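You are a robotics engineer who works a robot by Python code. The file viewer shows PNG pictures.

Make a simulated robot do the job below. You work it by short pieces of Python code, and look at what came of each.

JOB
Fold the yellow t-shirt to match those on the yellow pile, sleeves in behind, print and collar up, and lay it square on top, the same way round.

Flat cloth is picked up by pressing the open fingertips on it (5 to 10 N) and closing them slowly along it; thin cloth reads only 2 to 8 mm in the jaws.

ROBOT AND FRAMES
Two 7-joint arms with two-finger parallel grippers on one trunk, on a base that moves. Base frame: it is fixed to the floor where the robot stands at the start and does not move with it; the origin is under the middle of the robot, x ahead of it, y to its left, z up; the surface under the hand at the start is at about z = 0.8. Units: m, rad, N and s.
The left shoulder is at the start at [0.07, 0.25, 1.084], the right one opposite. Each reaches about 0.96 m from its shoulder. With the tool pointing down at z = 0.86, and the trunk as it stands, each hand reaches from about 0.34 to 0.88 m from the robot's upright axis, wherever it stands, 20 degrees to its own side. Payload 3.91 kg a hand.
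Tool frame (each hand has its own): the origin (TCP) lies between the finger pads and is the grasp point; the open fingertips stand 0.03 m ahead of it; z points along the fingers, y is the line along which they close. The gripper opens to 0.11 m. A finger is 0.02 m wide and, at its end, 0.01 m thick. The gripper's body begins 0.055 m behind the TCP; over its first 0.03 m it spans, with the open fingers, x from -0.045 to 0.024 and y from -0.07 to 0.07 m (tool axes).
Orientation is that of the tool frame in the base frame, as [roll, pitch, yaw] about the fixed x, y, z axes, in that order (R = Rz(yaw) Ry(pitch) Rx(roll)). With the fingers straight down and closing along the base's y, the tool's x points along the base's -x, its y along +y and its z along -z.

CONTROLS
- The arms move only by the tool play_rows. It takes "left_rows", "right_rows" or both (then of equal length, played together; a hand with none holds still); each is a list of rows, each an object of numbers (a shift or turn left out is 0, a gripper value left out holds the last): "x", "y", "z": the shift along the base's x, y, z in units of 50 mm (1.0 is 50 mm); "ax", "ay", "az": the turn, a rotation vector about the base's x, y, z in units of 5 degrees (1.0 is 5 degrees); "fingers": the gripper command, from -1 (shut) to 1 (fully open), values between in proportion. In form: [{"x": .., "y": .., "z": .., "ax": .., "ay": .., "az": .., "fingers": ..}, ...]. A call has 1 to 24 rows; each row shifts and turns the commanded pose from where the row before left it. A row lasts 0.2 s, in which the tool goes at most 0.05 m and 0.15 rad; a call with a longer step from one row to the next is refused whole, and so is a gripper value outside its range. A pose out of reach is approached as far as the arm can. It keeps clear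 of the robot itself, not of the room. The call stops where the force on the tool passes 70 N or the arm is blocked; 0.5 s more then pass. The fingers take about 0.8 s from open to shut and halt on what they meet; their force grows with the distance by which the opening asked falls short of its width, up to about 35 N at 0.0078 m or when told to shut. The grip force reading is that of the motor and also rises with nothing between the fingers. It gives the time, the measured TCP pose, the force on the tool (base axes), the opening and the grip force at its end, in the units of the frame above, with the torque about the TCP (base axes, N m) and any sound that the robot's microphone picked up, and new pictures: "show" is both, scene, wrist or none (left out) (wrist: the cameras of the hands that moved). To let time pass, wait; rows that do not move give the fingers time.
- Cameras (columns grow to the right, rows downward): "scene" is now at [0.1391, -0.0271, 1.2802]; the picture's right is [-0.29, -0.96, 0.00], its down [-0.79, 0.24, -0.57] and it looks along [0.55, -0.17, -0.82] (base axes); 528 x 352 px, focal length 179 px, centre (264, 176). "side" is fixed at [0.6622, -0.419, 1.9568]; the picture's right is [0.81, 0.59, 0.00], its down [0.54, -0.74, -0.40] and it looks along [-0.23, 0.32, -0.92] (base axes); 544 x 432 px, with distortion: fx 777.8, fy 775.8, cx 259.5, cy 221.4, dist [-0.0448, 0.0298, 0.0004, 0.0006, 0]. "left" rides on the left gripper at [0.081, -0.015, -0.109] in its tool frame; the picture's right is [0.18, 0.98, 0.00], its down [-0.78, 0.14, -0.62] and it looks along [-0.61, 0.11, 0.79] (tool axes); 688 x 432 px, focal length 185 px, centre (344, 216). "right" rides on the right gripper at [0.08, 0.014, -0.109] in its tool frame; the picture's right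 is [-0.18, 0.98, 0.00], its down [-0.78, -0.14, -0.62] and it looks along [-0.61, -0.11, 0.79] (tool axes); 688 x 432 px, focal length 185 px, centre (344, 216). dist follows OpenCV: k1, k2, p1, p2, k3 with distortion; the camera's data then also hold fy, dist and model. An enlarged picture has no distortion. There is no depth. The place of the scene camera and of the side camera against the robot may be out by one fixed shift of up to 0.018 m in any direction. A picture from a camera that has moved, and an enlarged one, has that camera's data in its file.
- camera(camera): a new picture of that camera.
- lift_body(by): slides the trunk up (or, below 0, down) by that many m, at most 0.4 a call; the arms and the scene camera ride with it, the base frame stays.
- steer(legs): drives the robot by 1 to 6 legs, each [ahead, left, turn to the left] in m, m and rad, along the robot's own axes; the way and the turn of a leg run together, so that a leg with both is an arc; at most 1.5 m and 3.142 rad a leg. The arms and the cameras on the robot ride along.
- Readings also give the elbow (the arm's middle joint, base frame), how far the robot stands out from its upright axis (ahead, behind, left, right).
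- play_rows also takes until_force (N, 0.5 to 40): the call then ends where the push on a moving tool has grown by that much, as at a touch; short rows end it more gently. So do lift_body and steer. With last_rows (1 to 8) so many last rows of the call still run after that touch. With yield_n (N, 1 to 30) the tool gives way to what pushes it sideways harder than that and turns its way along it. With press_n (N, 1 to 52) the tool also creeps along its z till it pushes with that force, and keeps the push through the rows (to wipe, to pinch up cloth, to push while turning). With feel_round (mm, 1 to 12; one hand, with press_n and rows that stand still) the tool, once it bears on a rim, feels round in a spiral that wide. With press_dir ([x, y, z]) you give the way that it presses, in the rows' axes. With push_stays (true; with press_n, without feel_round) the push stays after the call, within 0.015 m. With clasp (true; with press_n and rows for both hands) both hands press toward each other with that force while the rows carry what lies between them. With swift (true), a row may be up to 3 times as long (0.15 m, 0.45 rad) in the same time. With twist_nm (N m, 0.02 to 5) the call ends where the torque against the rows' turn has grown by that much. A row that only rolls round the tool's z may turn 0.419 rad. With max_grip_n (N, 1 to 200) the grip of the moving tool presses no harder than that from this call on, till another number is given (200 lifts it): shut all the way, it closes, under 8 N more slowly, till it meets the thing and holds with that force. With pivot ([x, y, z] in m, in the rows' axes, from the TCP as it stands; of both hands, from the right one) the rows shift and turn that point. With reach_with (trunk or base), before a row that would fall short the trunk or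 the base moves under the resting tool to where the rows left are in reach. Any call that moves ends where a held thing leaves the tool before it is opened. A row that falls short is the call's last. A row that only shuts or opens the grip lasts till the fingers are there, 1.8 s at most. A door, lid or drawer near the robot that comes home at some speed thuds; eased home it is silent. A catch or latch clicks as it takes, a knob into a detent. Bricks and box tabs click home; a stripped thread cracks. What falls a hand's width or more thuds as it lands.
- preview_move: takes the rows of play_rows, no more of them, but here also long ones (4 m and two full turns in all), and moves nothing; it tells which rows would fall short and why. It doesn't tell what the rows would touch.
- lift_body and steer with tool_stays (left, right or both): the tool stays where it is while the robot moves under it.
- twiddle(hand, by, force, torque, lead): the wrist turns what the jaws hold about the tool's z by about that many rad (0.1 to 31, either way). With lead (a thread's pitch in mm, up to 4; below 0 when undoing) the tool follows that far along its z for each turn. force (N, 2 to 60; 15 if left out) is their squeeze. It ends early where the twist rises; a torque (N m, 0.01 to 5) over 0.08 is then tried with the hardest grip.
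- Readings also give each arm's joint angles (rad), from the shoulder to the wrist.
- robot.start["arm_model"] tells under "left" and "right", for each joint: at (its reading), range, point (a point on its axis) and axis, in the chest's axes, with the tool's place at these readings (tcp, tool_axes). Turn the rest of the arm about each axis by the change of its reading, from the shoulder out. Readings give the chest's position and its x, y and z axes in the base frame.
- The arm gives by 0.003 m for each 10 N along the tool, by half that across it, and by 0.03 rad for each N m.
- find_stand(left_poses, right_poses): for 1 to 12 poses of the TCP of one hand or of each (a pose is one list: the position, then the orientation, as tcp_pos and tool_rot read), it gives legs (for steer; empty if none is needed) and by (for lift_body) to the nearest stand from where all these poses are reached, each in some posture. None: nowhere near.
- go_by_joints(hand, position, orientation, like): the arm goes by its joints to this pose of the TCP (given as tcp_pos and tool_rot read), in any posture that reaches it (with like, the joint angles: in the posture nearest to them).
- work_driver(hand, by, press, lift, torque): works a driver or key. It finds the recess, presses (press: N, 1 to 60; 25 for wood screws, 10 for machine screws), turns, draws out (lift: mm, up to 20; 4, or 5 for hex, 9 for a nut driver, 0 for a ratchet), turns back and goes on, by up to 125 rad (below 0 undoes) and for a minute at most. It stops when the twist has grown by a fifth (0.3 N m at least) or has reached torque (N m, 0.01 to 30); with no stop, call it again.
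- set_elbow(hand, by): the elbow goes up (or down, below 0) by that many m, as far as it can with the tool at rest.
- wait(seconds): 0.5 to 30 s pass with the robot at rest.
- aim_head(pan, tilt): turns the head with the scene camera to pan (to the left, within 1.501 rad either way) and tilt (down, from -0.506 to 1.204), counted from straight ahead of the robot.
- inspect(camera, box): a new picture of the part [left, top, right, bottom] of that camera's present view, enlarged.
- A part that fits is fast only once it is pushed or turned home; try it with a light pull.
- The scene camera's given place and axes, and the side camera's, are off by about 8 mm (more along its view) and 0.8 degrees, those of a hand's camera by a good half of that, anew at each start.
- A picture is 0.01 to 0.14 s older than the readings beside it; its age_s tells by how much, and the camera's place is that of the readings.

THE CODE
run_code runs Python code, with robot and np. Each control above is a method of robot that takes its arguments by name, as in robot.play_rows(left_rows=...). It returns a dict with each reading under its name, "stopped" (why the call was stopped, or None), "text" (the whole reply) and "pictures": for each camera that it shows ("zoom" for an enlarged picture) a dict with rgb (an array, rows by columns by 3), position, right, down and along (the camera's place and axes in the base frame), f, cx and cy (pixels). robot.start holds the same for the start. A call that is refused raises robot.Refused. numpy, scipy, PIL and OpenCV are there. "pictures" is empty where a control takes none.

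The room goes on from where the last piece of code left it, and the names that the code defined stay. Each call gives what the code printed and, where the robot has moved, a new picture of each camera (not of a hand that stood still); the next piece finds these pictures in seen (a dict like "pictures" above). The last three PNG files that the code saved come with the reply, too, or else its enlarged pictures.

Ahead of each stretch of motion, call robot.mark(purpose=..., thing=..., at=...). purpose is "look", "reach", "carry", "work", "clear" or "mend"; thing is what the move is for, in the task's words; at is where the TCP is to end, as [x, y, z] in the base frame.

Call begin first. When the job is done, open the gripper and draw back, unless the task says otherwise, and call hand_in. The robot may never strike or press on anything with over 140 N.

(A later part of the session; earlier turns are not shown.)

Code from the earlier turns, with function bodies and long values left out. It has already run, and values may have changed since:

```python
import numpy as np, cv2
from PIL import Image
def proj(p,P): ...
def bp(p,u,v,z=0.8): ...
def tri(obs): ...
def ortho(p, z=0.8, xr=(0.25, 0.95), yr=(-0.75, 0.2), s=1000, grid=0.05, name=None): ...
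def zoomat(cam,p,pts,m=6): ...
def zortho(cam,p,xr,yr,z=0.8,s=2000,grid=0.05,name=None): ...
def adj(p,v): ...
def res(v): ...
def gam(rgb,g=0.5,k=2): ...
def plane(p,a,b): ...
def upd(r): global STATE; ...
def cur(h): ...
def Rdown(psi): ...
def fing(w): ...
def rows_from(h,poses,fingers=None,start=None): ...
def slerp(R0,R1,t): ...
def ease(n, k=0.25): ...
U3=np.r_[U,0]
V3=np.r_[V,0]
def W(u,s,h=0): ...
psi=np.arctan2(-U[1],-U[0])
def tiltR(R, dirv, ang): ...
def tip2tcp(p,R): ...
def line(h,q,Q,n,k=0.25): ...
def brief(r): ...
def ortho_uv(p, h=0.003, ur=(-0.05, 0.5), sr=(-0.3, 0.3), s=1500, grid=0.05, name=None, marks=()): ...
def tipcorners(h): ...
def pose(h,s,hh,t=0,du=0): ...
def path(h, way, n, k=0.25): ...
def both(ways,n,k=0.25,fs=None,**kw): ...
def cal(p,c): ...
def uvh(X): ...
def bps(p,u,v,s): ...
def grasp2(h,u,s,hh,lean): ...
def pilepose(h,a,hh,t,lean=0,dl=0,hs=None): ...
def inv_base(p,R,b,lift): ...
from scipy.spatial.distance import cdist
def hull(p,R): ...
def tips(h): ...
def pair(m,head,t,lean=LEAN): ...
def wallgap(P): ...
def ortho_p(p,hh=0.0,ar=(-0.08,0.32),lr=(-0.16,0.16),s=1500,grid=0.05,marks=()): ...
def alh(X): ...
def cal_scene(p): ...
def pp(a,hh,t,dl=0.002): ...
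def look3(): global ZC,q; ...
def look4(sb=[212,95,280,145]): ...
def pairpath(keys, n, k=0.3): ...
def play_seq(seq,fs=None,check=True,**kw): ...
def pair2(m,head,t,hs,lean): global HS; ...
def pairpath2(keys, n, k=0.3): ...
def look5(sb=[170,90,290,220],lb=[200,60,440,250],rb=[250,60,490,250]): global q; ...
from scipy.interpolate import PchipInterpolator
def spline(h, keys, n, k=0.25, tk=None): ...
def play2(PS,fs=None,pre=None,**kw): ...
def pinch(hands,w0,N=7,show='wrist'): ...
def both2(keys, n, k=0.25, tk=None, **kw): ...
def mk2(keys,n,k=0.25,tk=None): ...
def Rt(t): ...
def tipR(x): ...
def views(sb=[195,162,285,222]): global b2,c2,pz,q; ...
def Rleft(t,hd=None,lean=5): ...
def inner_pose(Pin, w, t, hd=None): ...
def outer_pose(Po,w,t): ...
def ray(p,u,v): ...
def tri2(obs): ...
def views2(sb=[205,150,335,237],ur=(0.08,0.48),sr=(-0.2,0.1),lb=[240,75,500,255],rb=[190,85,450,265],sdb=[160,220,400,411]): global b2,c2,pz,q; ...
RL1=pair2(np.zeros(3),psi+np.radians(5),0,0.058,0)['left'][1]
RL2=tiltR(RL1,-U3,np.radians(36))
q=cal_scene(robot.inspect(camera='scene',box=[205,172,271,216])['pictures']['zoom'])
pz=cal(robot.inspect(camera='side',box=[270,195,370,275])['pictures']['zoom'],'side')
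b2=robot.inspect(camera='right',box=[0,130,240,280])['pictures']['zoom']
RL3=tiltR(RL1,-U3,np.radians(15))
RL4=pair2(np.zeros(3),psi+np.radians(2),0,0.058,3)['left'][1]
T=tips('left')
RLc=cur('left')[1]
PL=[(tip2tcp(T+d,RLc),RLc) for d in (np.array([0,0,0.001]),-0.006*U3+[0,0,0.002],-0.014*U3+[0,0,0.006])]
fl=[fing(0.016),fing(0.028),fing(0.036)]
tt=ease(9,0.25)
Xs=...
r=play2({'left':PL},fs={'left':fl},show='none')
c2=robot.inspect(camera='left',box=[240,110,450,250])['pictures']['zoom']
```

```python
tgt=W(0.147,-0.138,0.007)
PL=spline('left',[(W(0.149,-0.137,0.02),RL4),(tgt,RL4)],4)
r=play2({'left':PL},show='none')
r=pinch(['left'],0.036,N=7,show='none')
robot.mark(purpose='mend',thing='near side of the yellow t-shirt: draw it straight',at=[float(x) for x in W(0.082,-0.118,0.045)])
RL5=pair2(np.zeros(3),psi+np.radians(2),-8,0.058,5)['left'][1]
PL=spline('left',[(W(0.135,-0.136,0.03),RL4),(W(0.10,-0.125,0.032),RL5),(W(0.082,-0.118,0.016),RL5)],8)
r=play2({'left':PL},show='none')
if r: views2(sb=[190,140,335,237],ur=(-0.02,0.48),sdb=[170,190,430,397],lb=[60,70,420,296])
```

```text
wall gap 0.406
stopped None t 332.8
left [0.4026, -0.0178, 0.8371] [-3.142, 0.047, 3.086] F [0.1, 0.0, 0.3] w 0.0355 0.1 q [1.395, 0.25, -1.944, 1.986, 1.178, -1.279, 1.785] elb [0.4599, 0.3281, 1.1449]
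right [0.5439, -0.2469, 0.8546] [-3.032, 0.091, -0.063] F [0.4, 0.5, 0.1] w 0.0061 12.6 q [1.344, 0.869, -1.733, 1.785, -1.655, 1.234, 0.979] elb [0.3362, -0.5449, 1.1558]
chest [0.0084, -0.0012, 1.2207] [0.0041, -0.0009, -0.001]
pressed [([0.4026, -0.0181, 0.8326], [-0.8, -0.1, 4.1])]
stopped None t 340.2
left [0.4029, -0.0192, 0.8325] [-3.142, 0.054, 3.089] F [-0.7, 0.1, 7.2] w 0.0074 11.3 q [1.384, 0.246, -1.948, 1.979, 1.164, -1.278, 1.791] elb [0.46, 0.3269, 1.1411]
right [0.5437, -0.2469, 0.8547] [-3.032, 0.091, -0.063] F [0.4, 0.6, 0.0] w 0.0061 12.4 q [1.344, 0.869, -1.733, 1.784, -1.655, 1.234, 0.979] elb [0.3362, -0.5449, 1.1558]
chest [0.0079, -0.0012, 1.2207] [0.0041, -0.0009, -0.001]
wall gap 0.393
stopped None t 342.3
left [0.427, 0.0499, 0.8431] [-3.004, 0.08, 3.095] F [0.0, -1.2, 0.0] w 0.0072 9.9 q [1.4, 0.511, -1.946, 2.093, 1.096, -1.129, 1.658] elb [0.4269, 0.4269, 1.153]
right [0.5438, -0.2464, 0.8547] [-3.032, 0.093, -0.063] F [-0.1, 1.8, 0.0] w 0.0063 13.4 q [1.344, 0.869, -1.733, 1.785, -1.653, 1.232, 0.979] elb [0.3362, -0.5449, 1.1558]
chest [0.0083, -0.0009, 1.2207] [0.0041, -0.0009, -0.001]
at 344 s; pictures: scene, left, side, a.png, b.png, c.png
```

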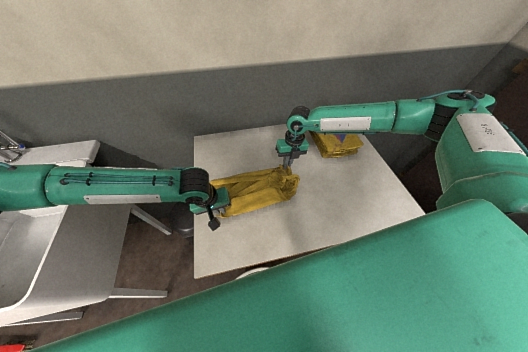

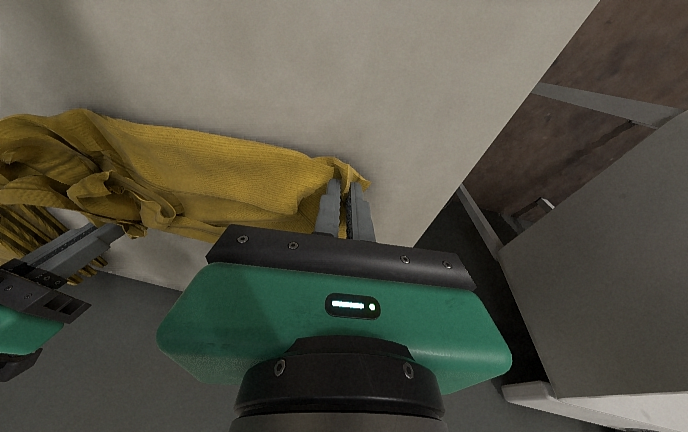

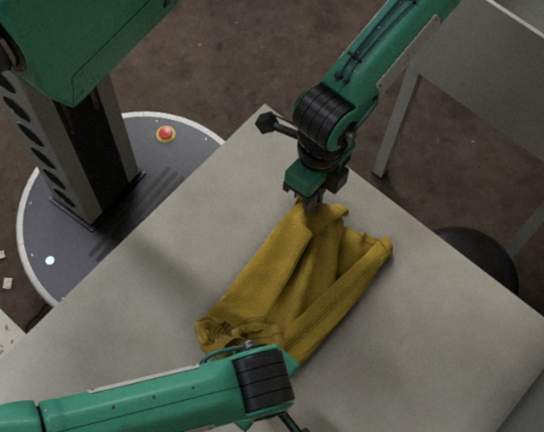

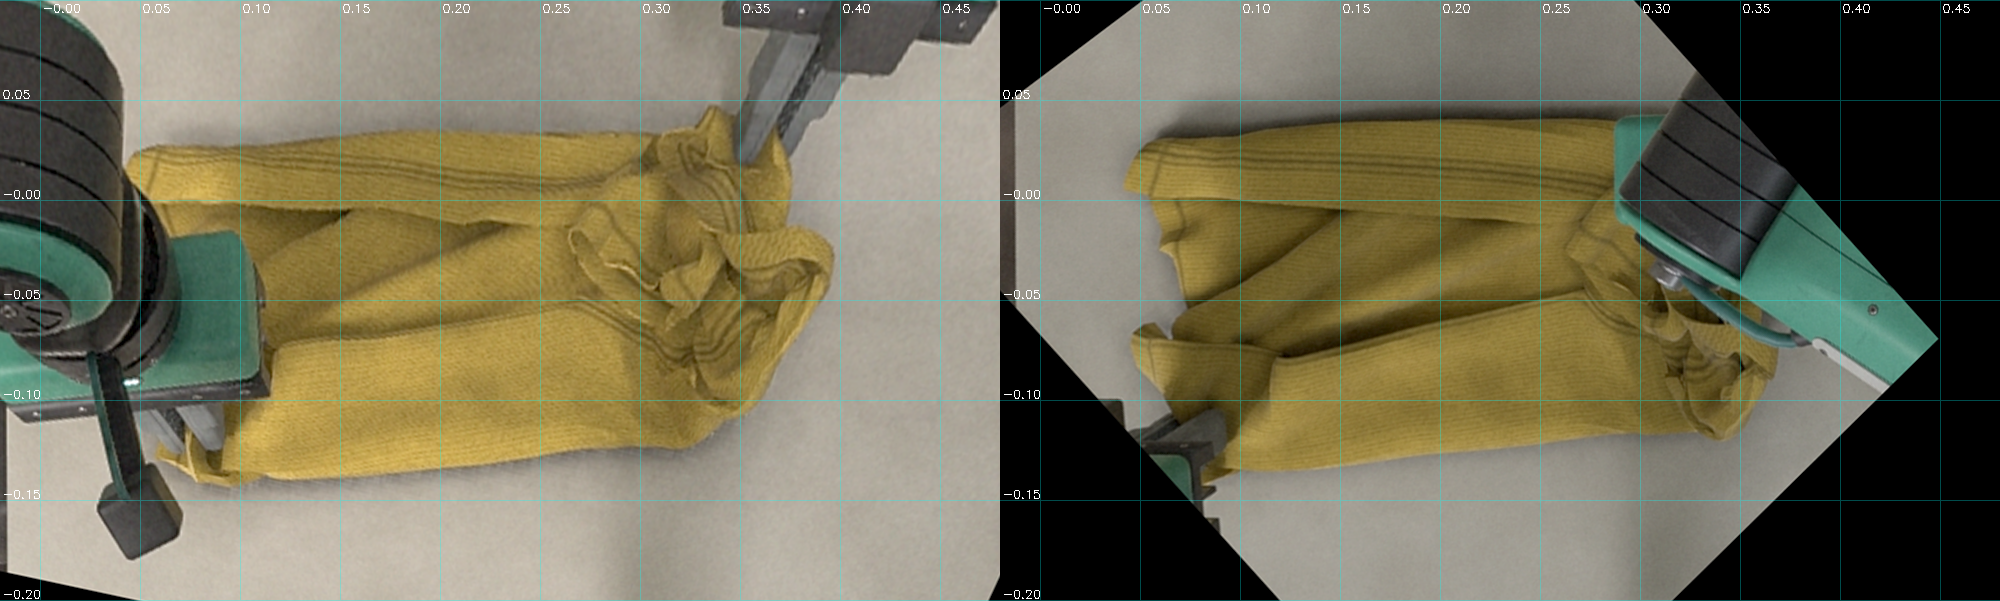

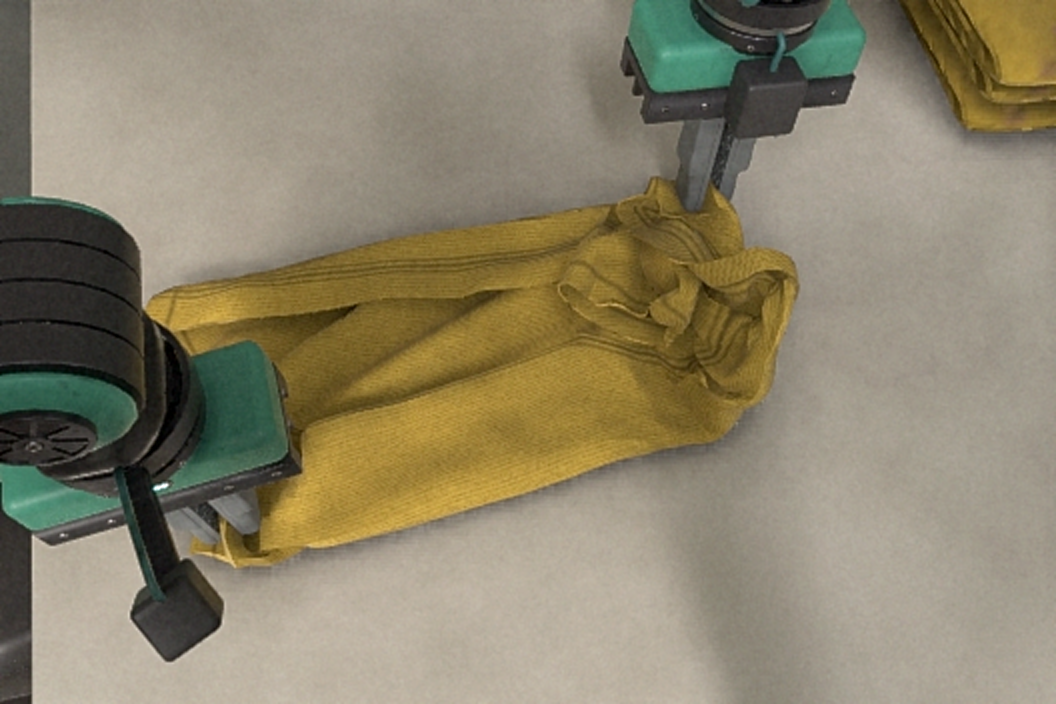

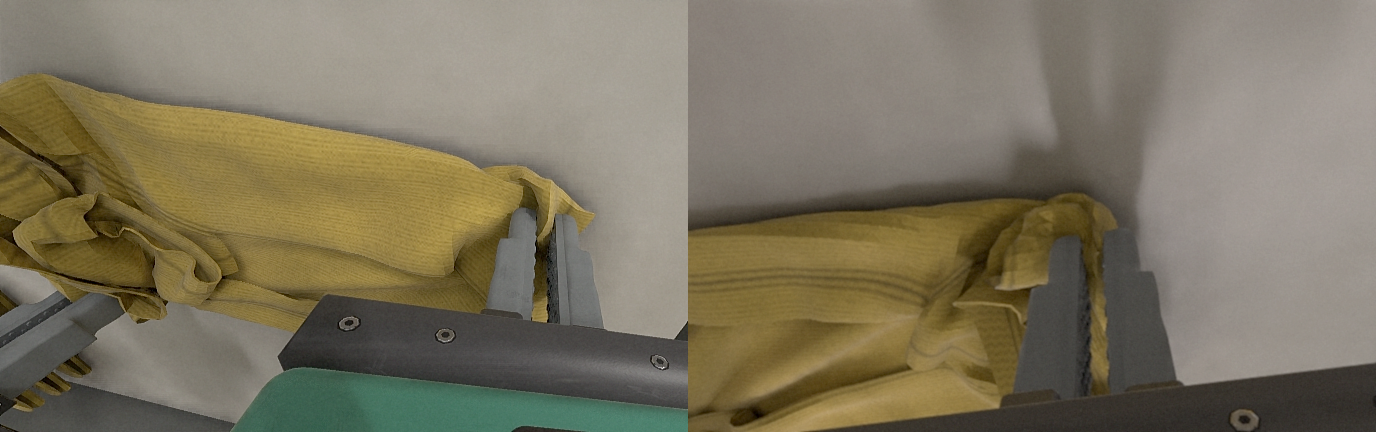

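```python
robot.mark(purpose='mend',thing='rolled collar end of the yellow t-shirt',at=[float(x) for x in W(0.275,0.02,0.09)])
def Rright(t,hd=None,lean=5): return pair2(np.zeros(3),psi if hd is None else hd,t,0.058,lean)['right'][1]
T=tips('right'); RRc=cur('right')[1]
PR=[(tip2tcp(T+d,RRc),RRc) for d in (np.array([0,0,0.0]),0.005*U3+[0,0,0.0],0.012*U3+[0,0,0.004],0.018*U3+[0,0,0.02])]
fr=[fing(0.016),fing(0.026),fing(0.03),fing(0.03)]
tt=ease(10,0.25); Xs=PchipInterpolator([0,0.35,0.7,1],np.array([T+0.018*U3+[0,0,0.02],W(0.36,0.02,0.082),W(0.31,0.022,0.082),W(0.285,0.022,0.065)]))(tt)
RR1=Rright(-22,lean=3)
for i,(x,t) in enumerate(zip(Xs,tt)):
    R=slerp(RRc,RR1,t); PR.append((tip2tcp(x,R),R)); fr.append(fing(0.03 if i<4 else 0.004))
print(min(cdist(hull(*a),hull(*cur('left'))).min() for a in PR))
r=play2({'right':PR},fs={'right':fr},show='none')
if r:
    views2(sb=[240,150,330,210],ur=(0.18,0.48),sdb=[170,250,350,394],lb=[0,70,260,240],rb=[240,90,500,260])
```

```text
0.05045310039818415
wall gap 0.181
stopped None t 352.5
left [0.4274, 0.0509, 0.8434] [-3.005, 0.08, 3.096] F [-0.4, -0.3, 0.0] w 0.0072 10.0 q [1.401, 0.513, -1.944, 2.096, 1.1, -1.131, 1.66] elb [0.4271, 0.4279, 1.153]
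right [0.5537, -0.1602, 0.8927] [2.754, 0.044, -0.105] F [-1.1, -0.6, -0.9] w 0.0044 0.2 q [1.48, 0.475, -1.841, 1.7, -1.742, 1.66, 1.351] elb [0.4339, -0.418, 1.182]
chest [0.0087, -0.0002, 1.2198] [0.0041, -0.0009, -0.001]
at 353 s; pictures: scene, right, side, a.png, b.png, c.png
```

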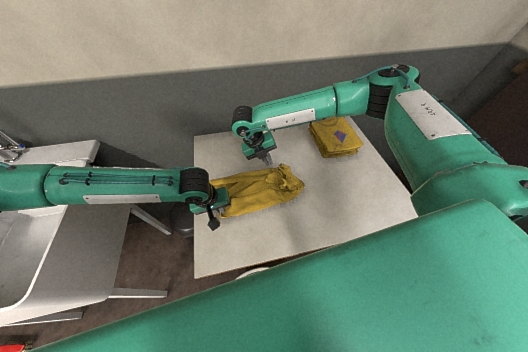

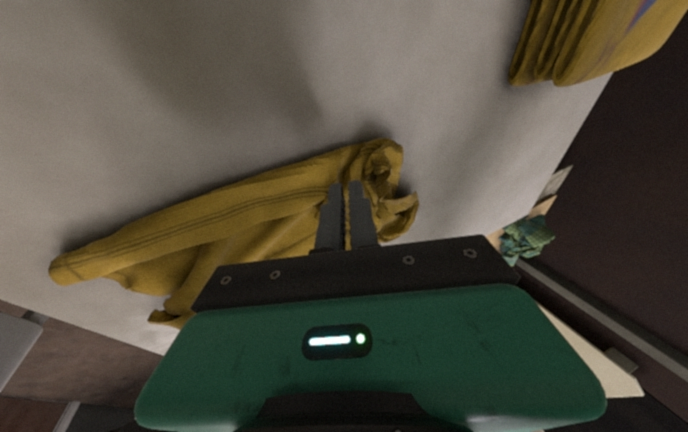

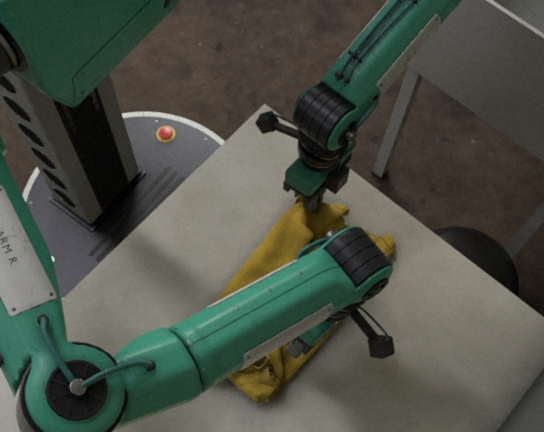

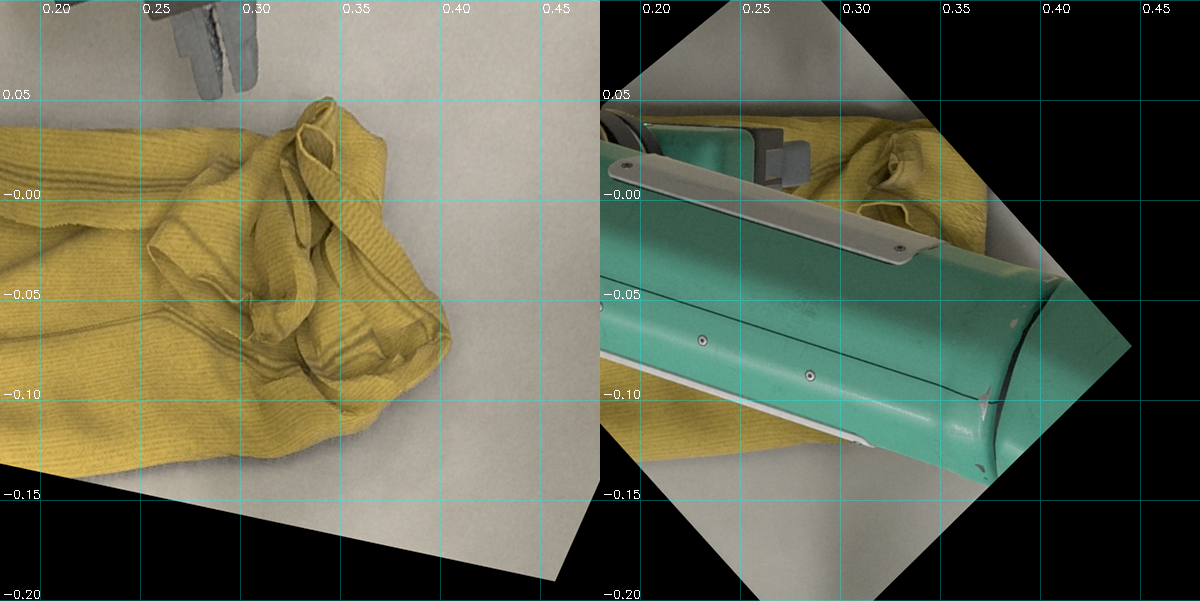

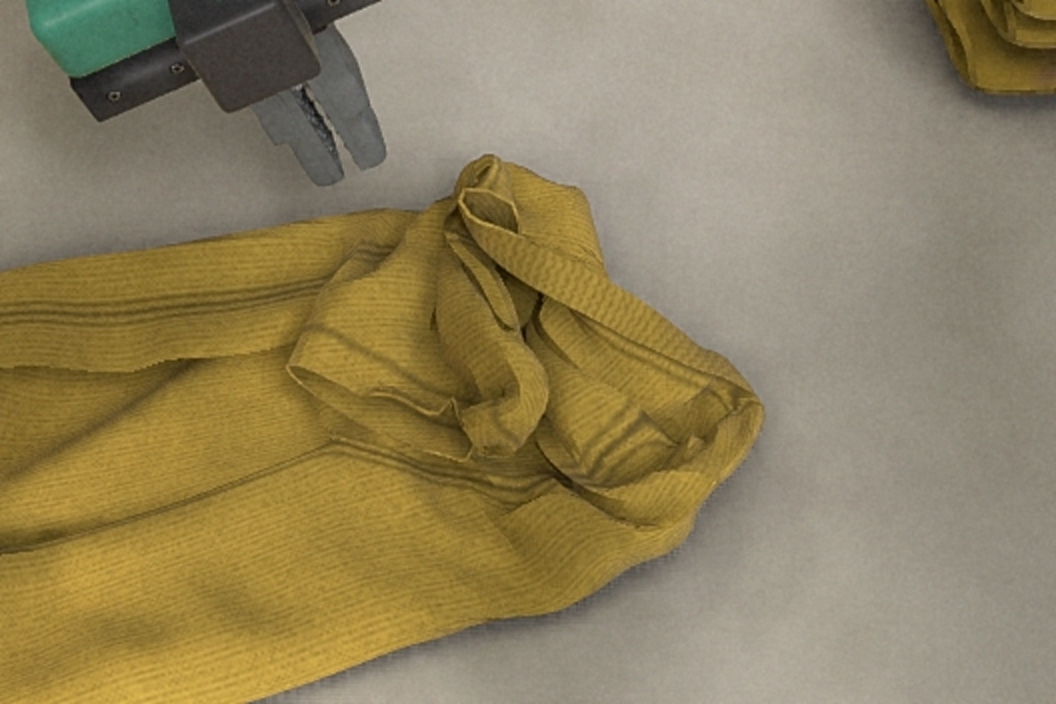

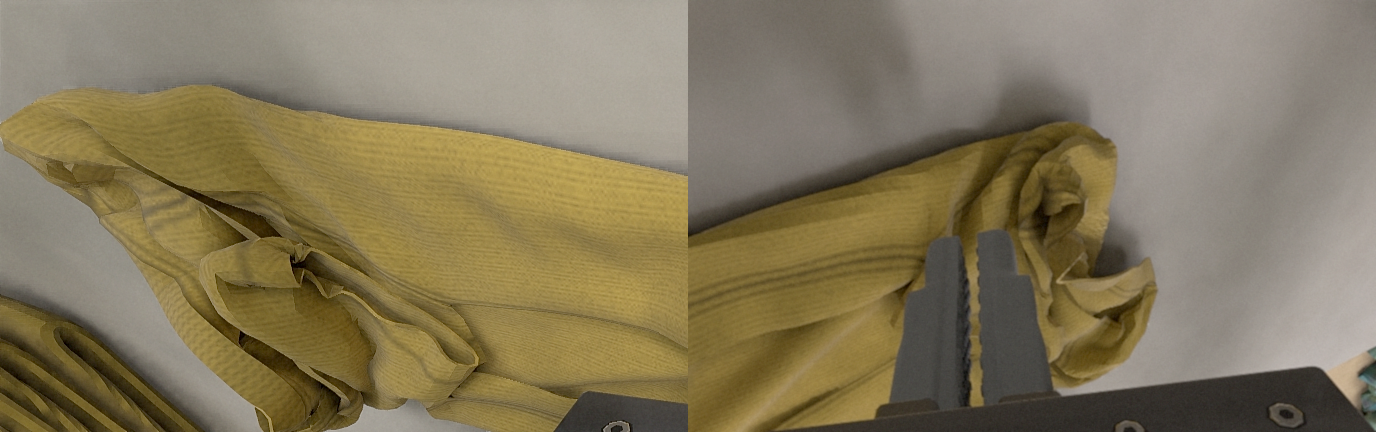

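```python
RR2=Rright(-12,lean=0)
tg=W(0.331,0.015,0.036)
PR=spline('right',[(W(0.312,0.018,0.072),RR2),(W(0.328,0.015,0.06),RR2),(tg,RR2)],8)
r=play2({'right':PR},fs={'right':[fing(0.034)]*8},show='none')
q=cal_scene(robot.inspect(camera='scene',box=[255,145,325,192])['pictures']['zoom']); Image.fromarray(gam(q['rgb'],0.8,2)).save('b.png')
b2=robot.inspect(camera='right',box=[260,130,440,245])['pictures']['zoom']; Image.fromarray(gam(b2['rgb'],0.6,2)).save('c.png')
```

```text
wall gap 0.186
stopped None t 354.9
left [0.4274, 0.0506, 0.8434] [-3.005, 0.08, 3.096] F [-0.4, -0.2, -0.1] w 0.0072 10.3 q [1.401, 0.511, -1.944, 2.094, 1.1, -1.131, 1.66] elb [0.4271, 0.4279, 1.153]
right [0.5407, -0.2087, 0.8653] [2.929, 0.002, -0.091] F [-0.5, -0.2, -0.6] w 0.0344 0.1 q [1.422, 0.677, -1.824, 1.824, -1.841, 1.473, 1.292] elb [0.391, -0.4879, 1.1669]
chest [0.0085, -0.0005, 1.2198] [0.0041, -0.0009, -0.001]
at 355 s; pictures: scene, right, side, b.png, c.png
```

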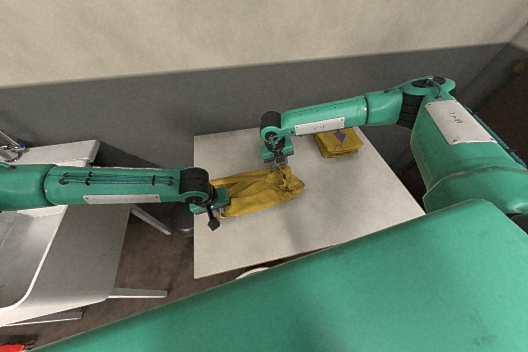

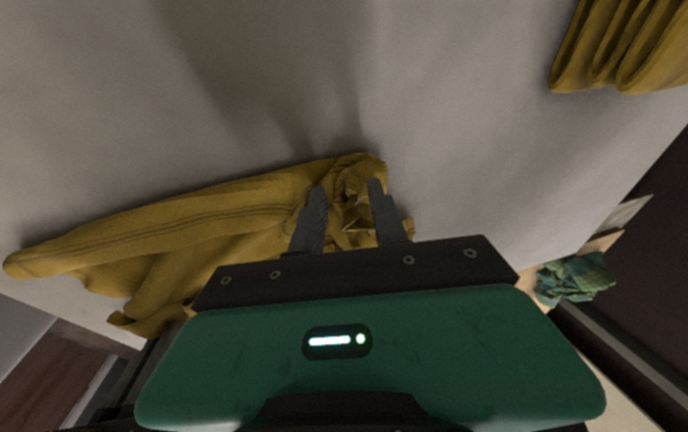

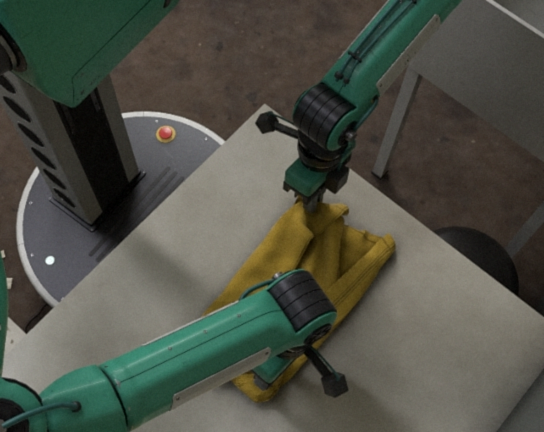

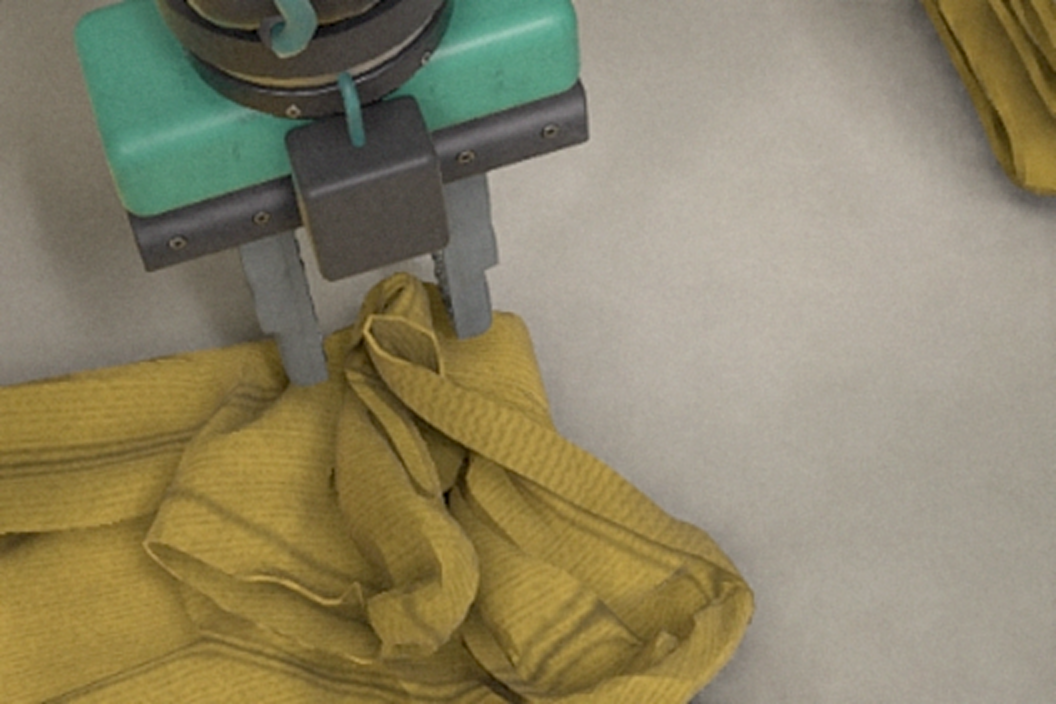

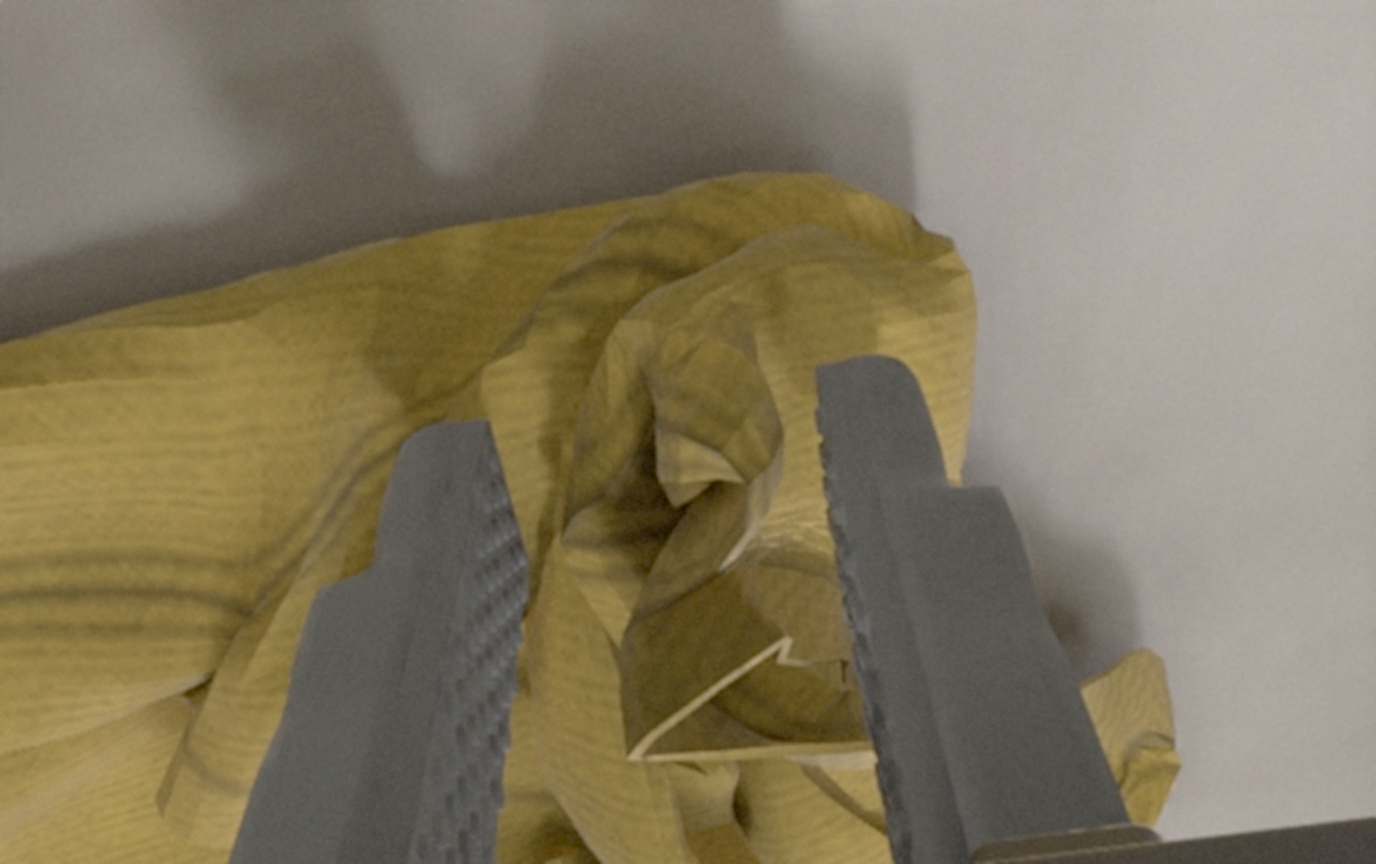

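```python
r=upd(robot.play_rows(right_rows=[{'fingers':-1},{}])); print(r['right_gripper_width'],r['right_finger_force'])
robot.mark(purpose='mend',thing='far shoulder of the yellow t-shirt: unroll it',at=[float(x) for x in W(0.44,0.018,0.042)])
RR3=Rright(8,lean=0)
PR=spline('right',[(W(0.365,0.016,0.058),slerp(RR2,RR3,0.3)),(W(0.415,0.018,0.042),slerp(RR2,RR3,0.8)),(W(0.438,0.019,0.014),RR3)],10)
r=play2({'right':PR},show='none')
if r: views2(sb=[205,140,335,227],ur=(0.02,0.5),sdb=[170,190,430,397],lb=[0,70,260,240],rb=[140,90,440,280])
```

```text
0.003 35.2
wall gap 0.195
stopped None t 358.3
left [0.4273, 0.0501, 0.8434] [-3.004, 0.08, 3.094] F [0.1, -1.5, -0.4] w 0.0072 10.6 q [1.398, 0.511, -1.946, 2.091, 1.096, -1.127, 1.658] elb [0.4271, 0.4269, 1.153]
right [0.534, -0.327, 0.8441] [-2.995, 0.0, -0.089] F [-0.4, 3.0, 2.8] w 0.0032 35.2 q [1.318, 1.063, -1.747, 1.826, -1.703, 1.108, 0.86] elb [0.2748, -0.5911, 1.165]
chest [0.0078, -0.0008, 1.2211] [0.0041, -0.0009, -0.001]
at 358 s; pictures: scene, right, side, a.png, b.png, c.png
```

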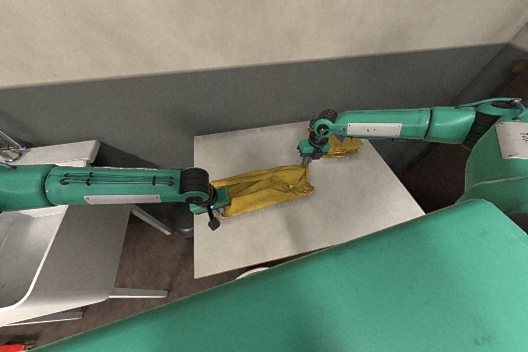

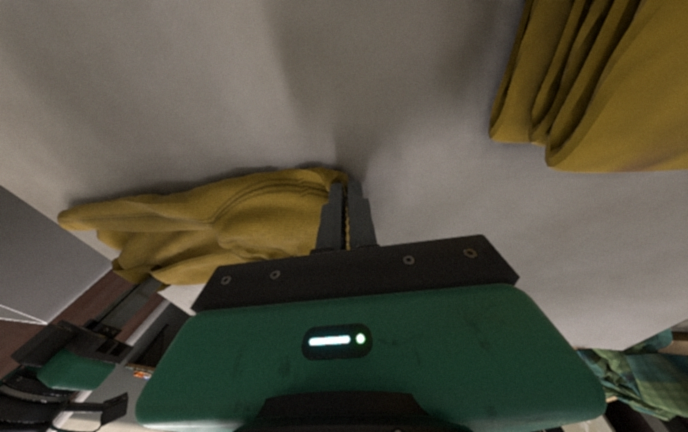

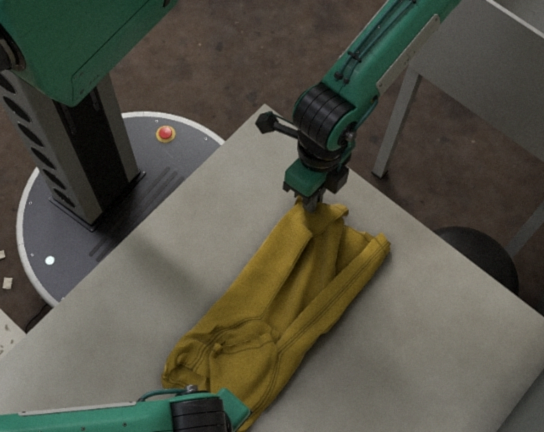

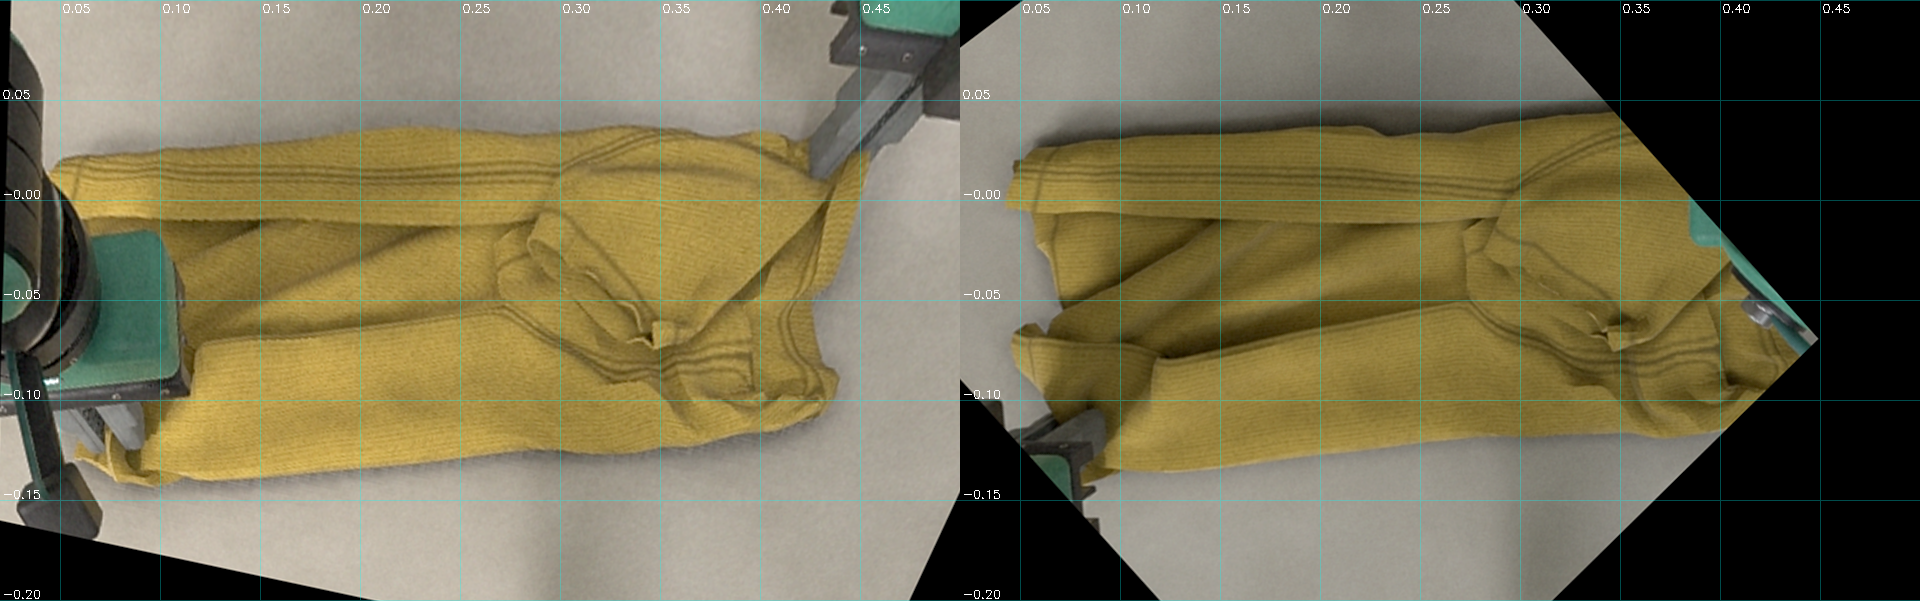

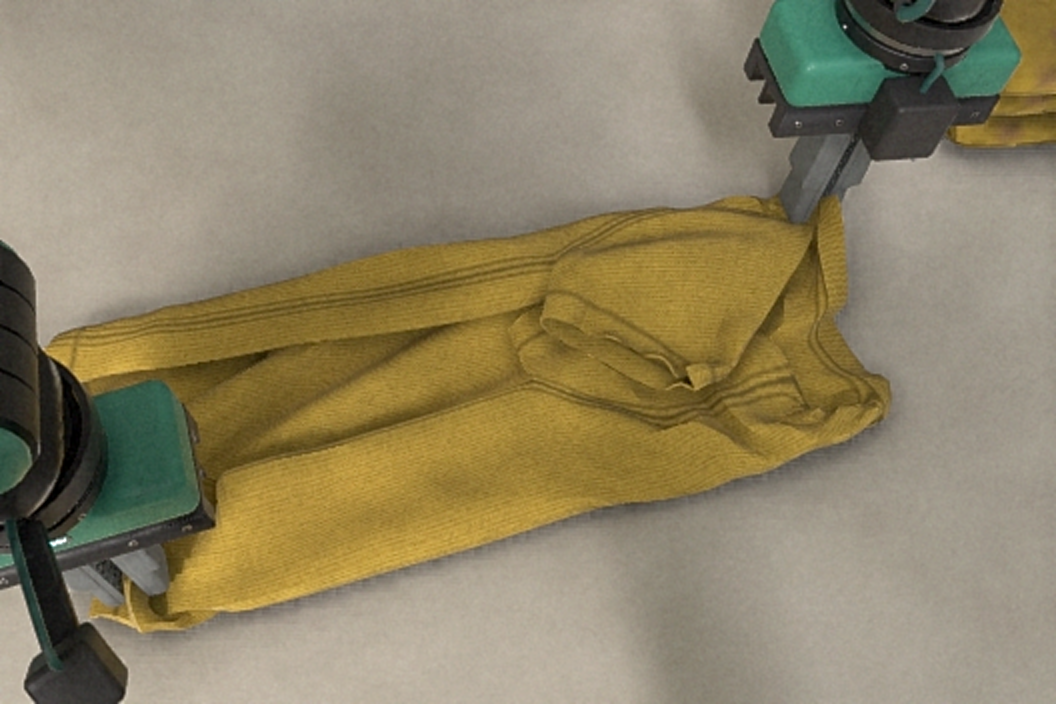

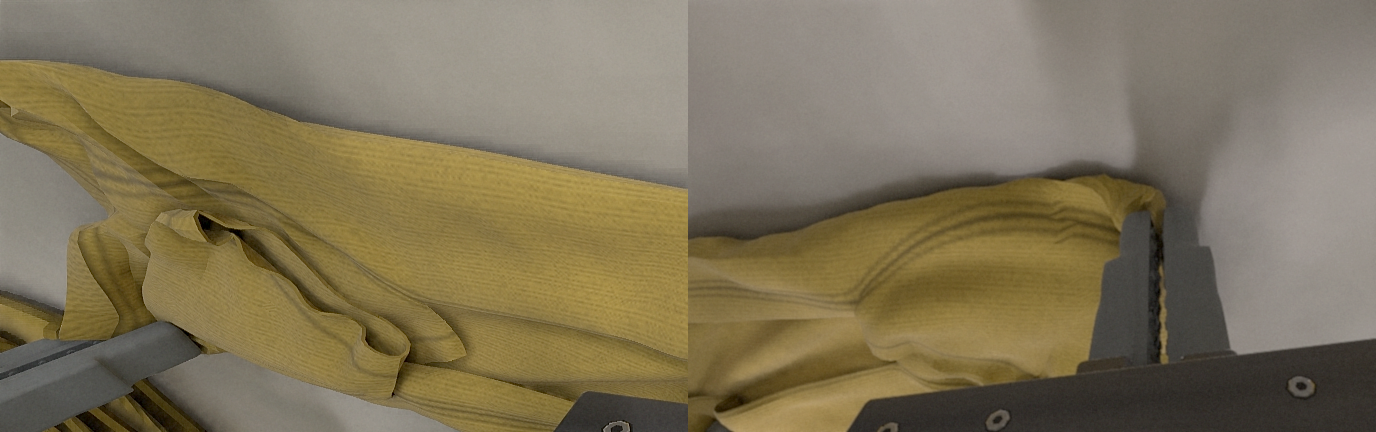

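```python
T=tips('right'); RRc=cur('right')[1]
PR=[(tip2tcp(T+d,RRc),RRc) for d in (0.001*U3+[0,0,0.001],0.006*U3+[0,0,0.002],0.016*U3+[0,0,0.003],0.028*U3-0.002*V3+[0,0,0.008])]
fr=[fing(0.014),fing(0.022),fing(0.024),fing(0.024)]
RR4=Rright(8,lean=0)
tt=ease(10,0.25); Xs=PchipInterpolator([0,0.25,0.7,1],np.array([T+0.028*U3-0.002*V3+[0,0,0.008],W(0.46,-0.01,0.052),W(0.385,-0.09,0.05),W(0.375,-0.10,0.010)]))(tt)
for i,(x,t) in enumerate(zip(Xs,tt)):
    PR.append((tip2tcp(x,RR4),RR4)); fr.append(fing(0.024 if i<3 else 0.004))
for x in [W(0.385,-0.10,0.009),W(0.402,-0.099,0.009),W(0.42,-0.098,0.009),W(0.438,-0.097,0.009),W(0.455,-0.096,0.010),W(0.47,-0.095,0.016),W(0.474,-0.09,0.04),W(0.462,-0.08,0.062)]:
    PR.append((tip2tcp(x,RR4),RR4)); fr.append(None)
robot.mark(purpose='mend',thing='near shoulder of the yellow t-shirt: stroke it flat',at=[float(x) for x in PR[-3][0]])
r=play2({'right':PR},fs={'right':fr},show='none')
if r: views2(sb=[205,140,335,227],ur=(0.02,0.5),sdb=[170,190,430,397],lb=[0,70,260,240],rb=[140,90,440,280])
```

```text
wall gap 0.195
stopped None t 363.2
left [0.4275, 0.0502, 0.8431] [-3.006, 0.078, 3.096] F [-0.4, 0.2, 0.0] w 0.0072 10.7 q [1.398, 0.511, -1.946, 2.091, 1.098, -1.129, 1.658] elb [0.4271, 0.4269, 1.153]
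right [0.4327, -0.3417, 0.8914] [-3.002, -0.003, -0.089] F [0.2, 0.5, 0.2] w 0.0044 0.0 q [1.365, 1.304, -1.763, 2.164, -1.766, 1.162, 0.962] elb [0.1907, -0.6319, 1.1929]
chest [0.0079, -0.001, 1.2213] [0.0041, -0.0009, -0.001]
at 363 s; pictures: scene, right, side, a.png, b.png, c.png
```

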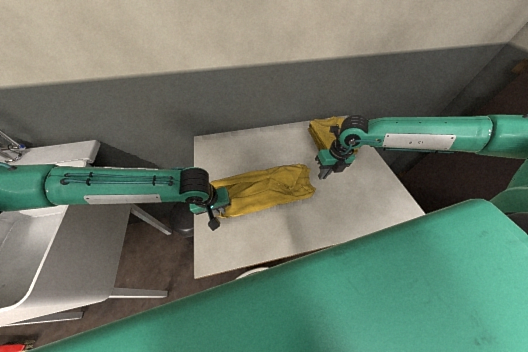

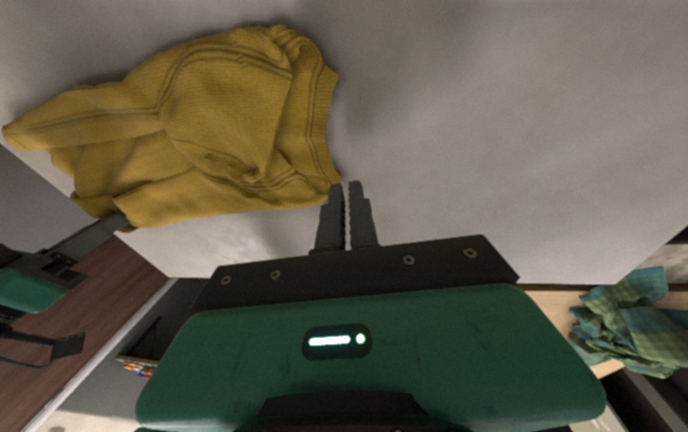

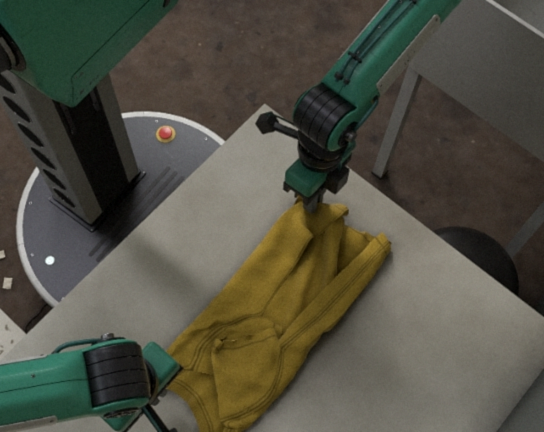

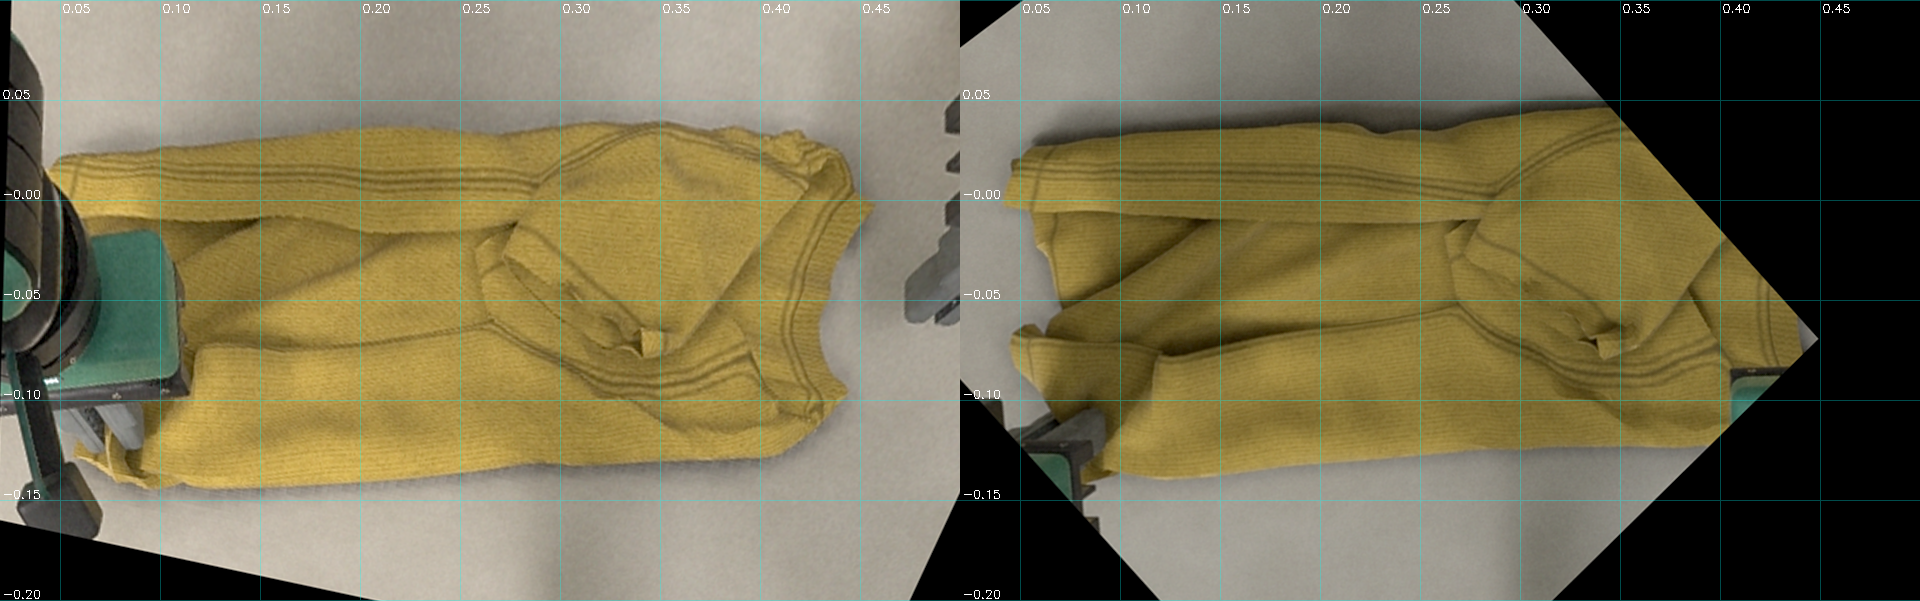

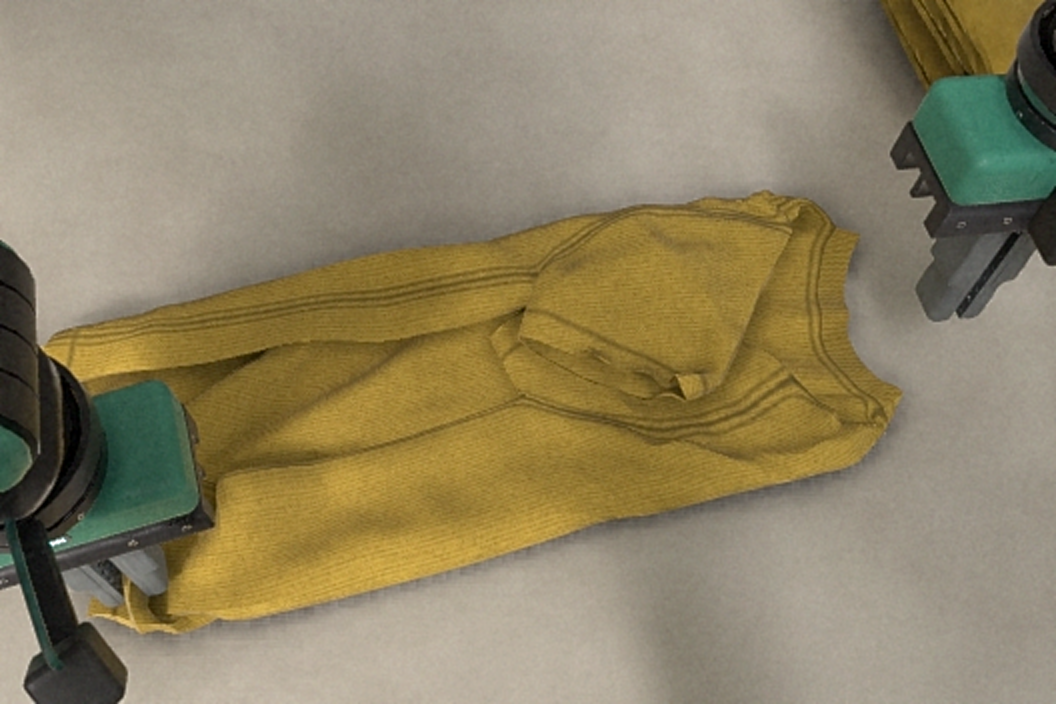

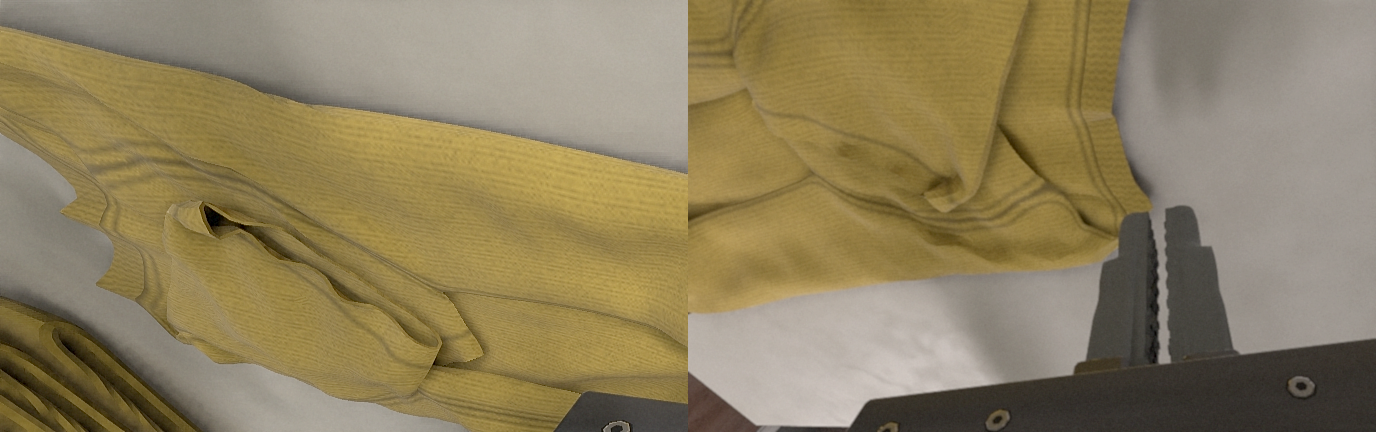

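```python
hd9=psi+np.radians(2)
RR5=Rright(0,hd9,5); tg=W(0.080,0.013,0.008)
robot.mark(purpose='reach',thing='far hem corner of the yellow t-shirt',at=[float(x) for x in tg+[0,0,0.025]])
PR=spline('right',[(W(0.33,-0.02,0.085),RR5),(W(0.15,0.02,0.075),RR5),(W(0.084,0.014,0.052),RR5),(tg+[0,0,0.017],RR5)],15)
print(min(cdist(hull(*a),hull(*cur('left'))).min() for a in PR))
r=play2({'right':PR},fs={'right':[fing(0.036)]*15},show='none')
b2=robot.inspect(camera='right',box=[240,110,450,250])['pictures']['zoom']
Image.fromarray(np.hstack([gam(b2['rgb'],0.7,1),cv2.resize(ortho_uv(b2,0.008,(0.0,0.18),(-0.05,0.07),3000,marks=tipcorners('right')),(648,432))])).save('c.png'); print(uvh(tips('right')))
```

```text
0.04125068289505752
wall gap 0.18
stopped None t 366.9
left [0.4272, 0.0514, 0.8433] [-3.004, 0.08, 3.096] F [-0.1, -0.2, -0.2] w 0.0072 10.9 q [1.4, 0.511, -1.946, 2.094, 1.096, -1.131, 1.66] elb [0.427, 0.428, 1.1528]
right [0.563, 0.0358, 0.8543] [3.136, 0.087, -0.061] F [0.2, 0.3, 0.0] w 0.0365 0.1 q [1.349, 0.183, -1.728, 1.447, -1.684, 1.374, 1.339] elb [0.4592, -0.3061, 1.131]
chest [0.0089, 0.0003, 1.2206] [0.0041, -0.0009, -0.001]
[0.07887459 0.01290539 0.02441393]
at 367 s; pictures: scene, right, side, c.png
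```

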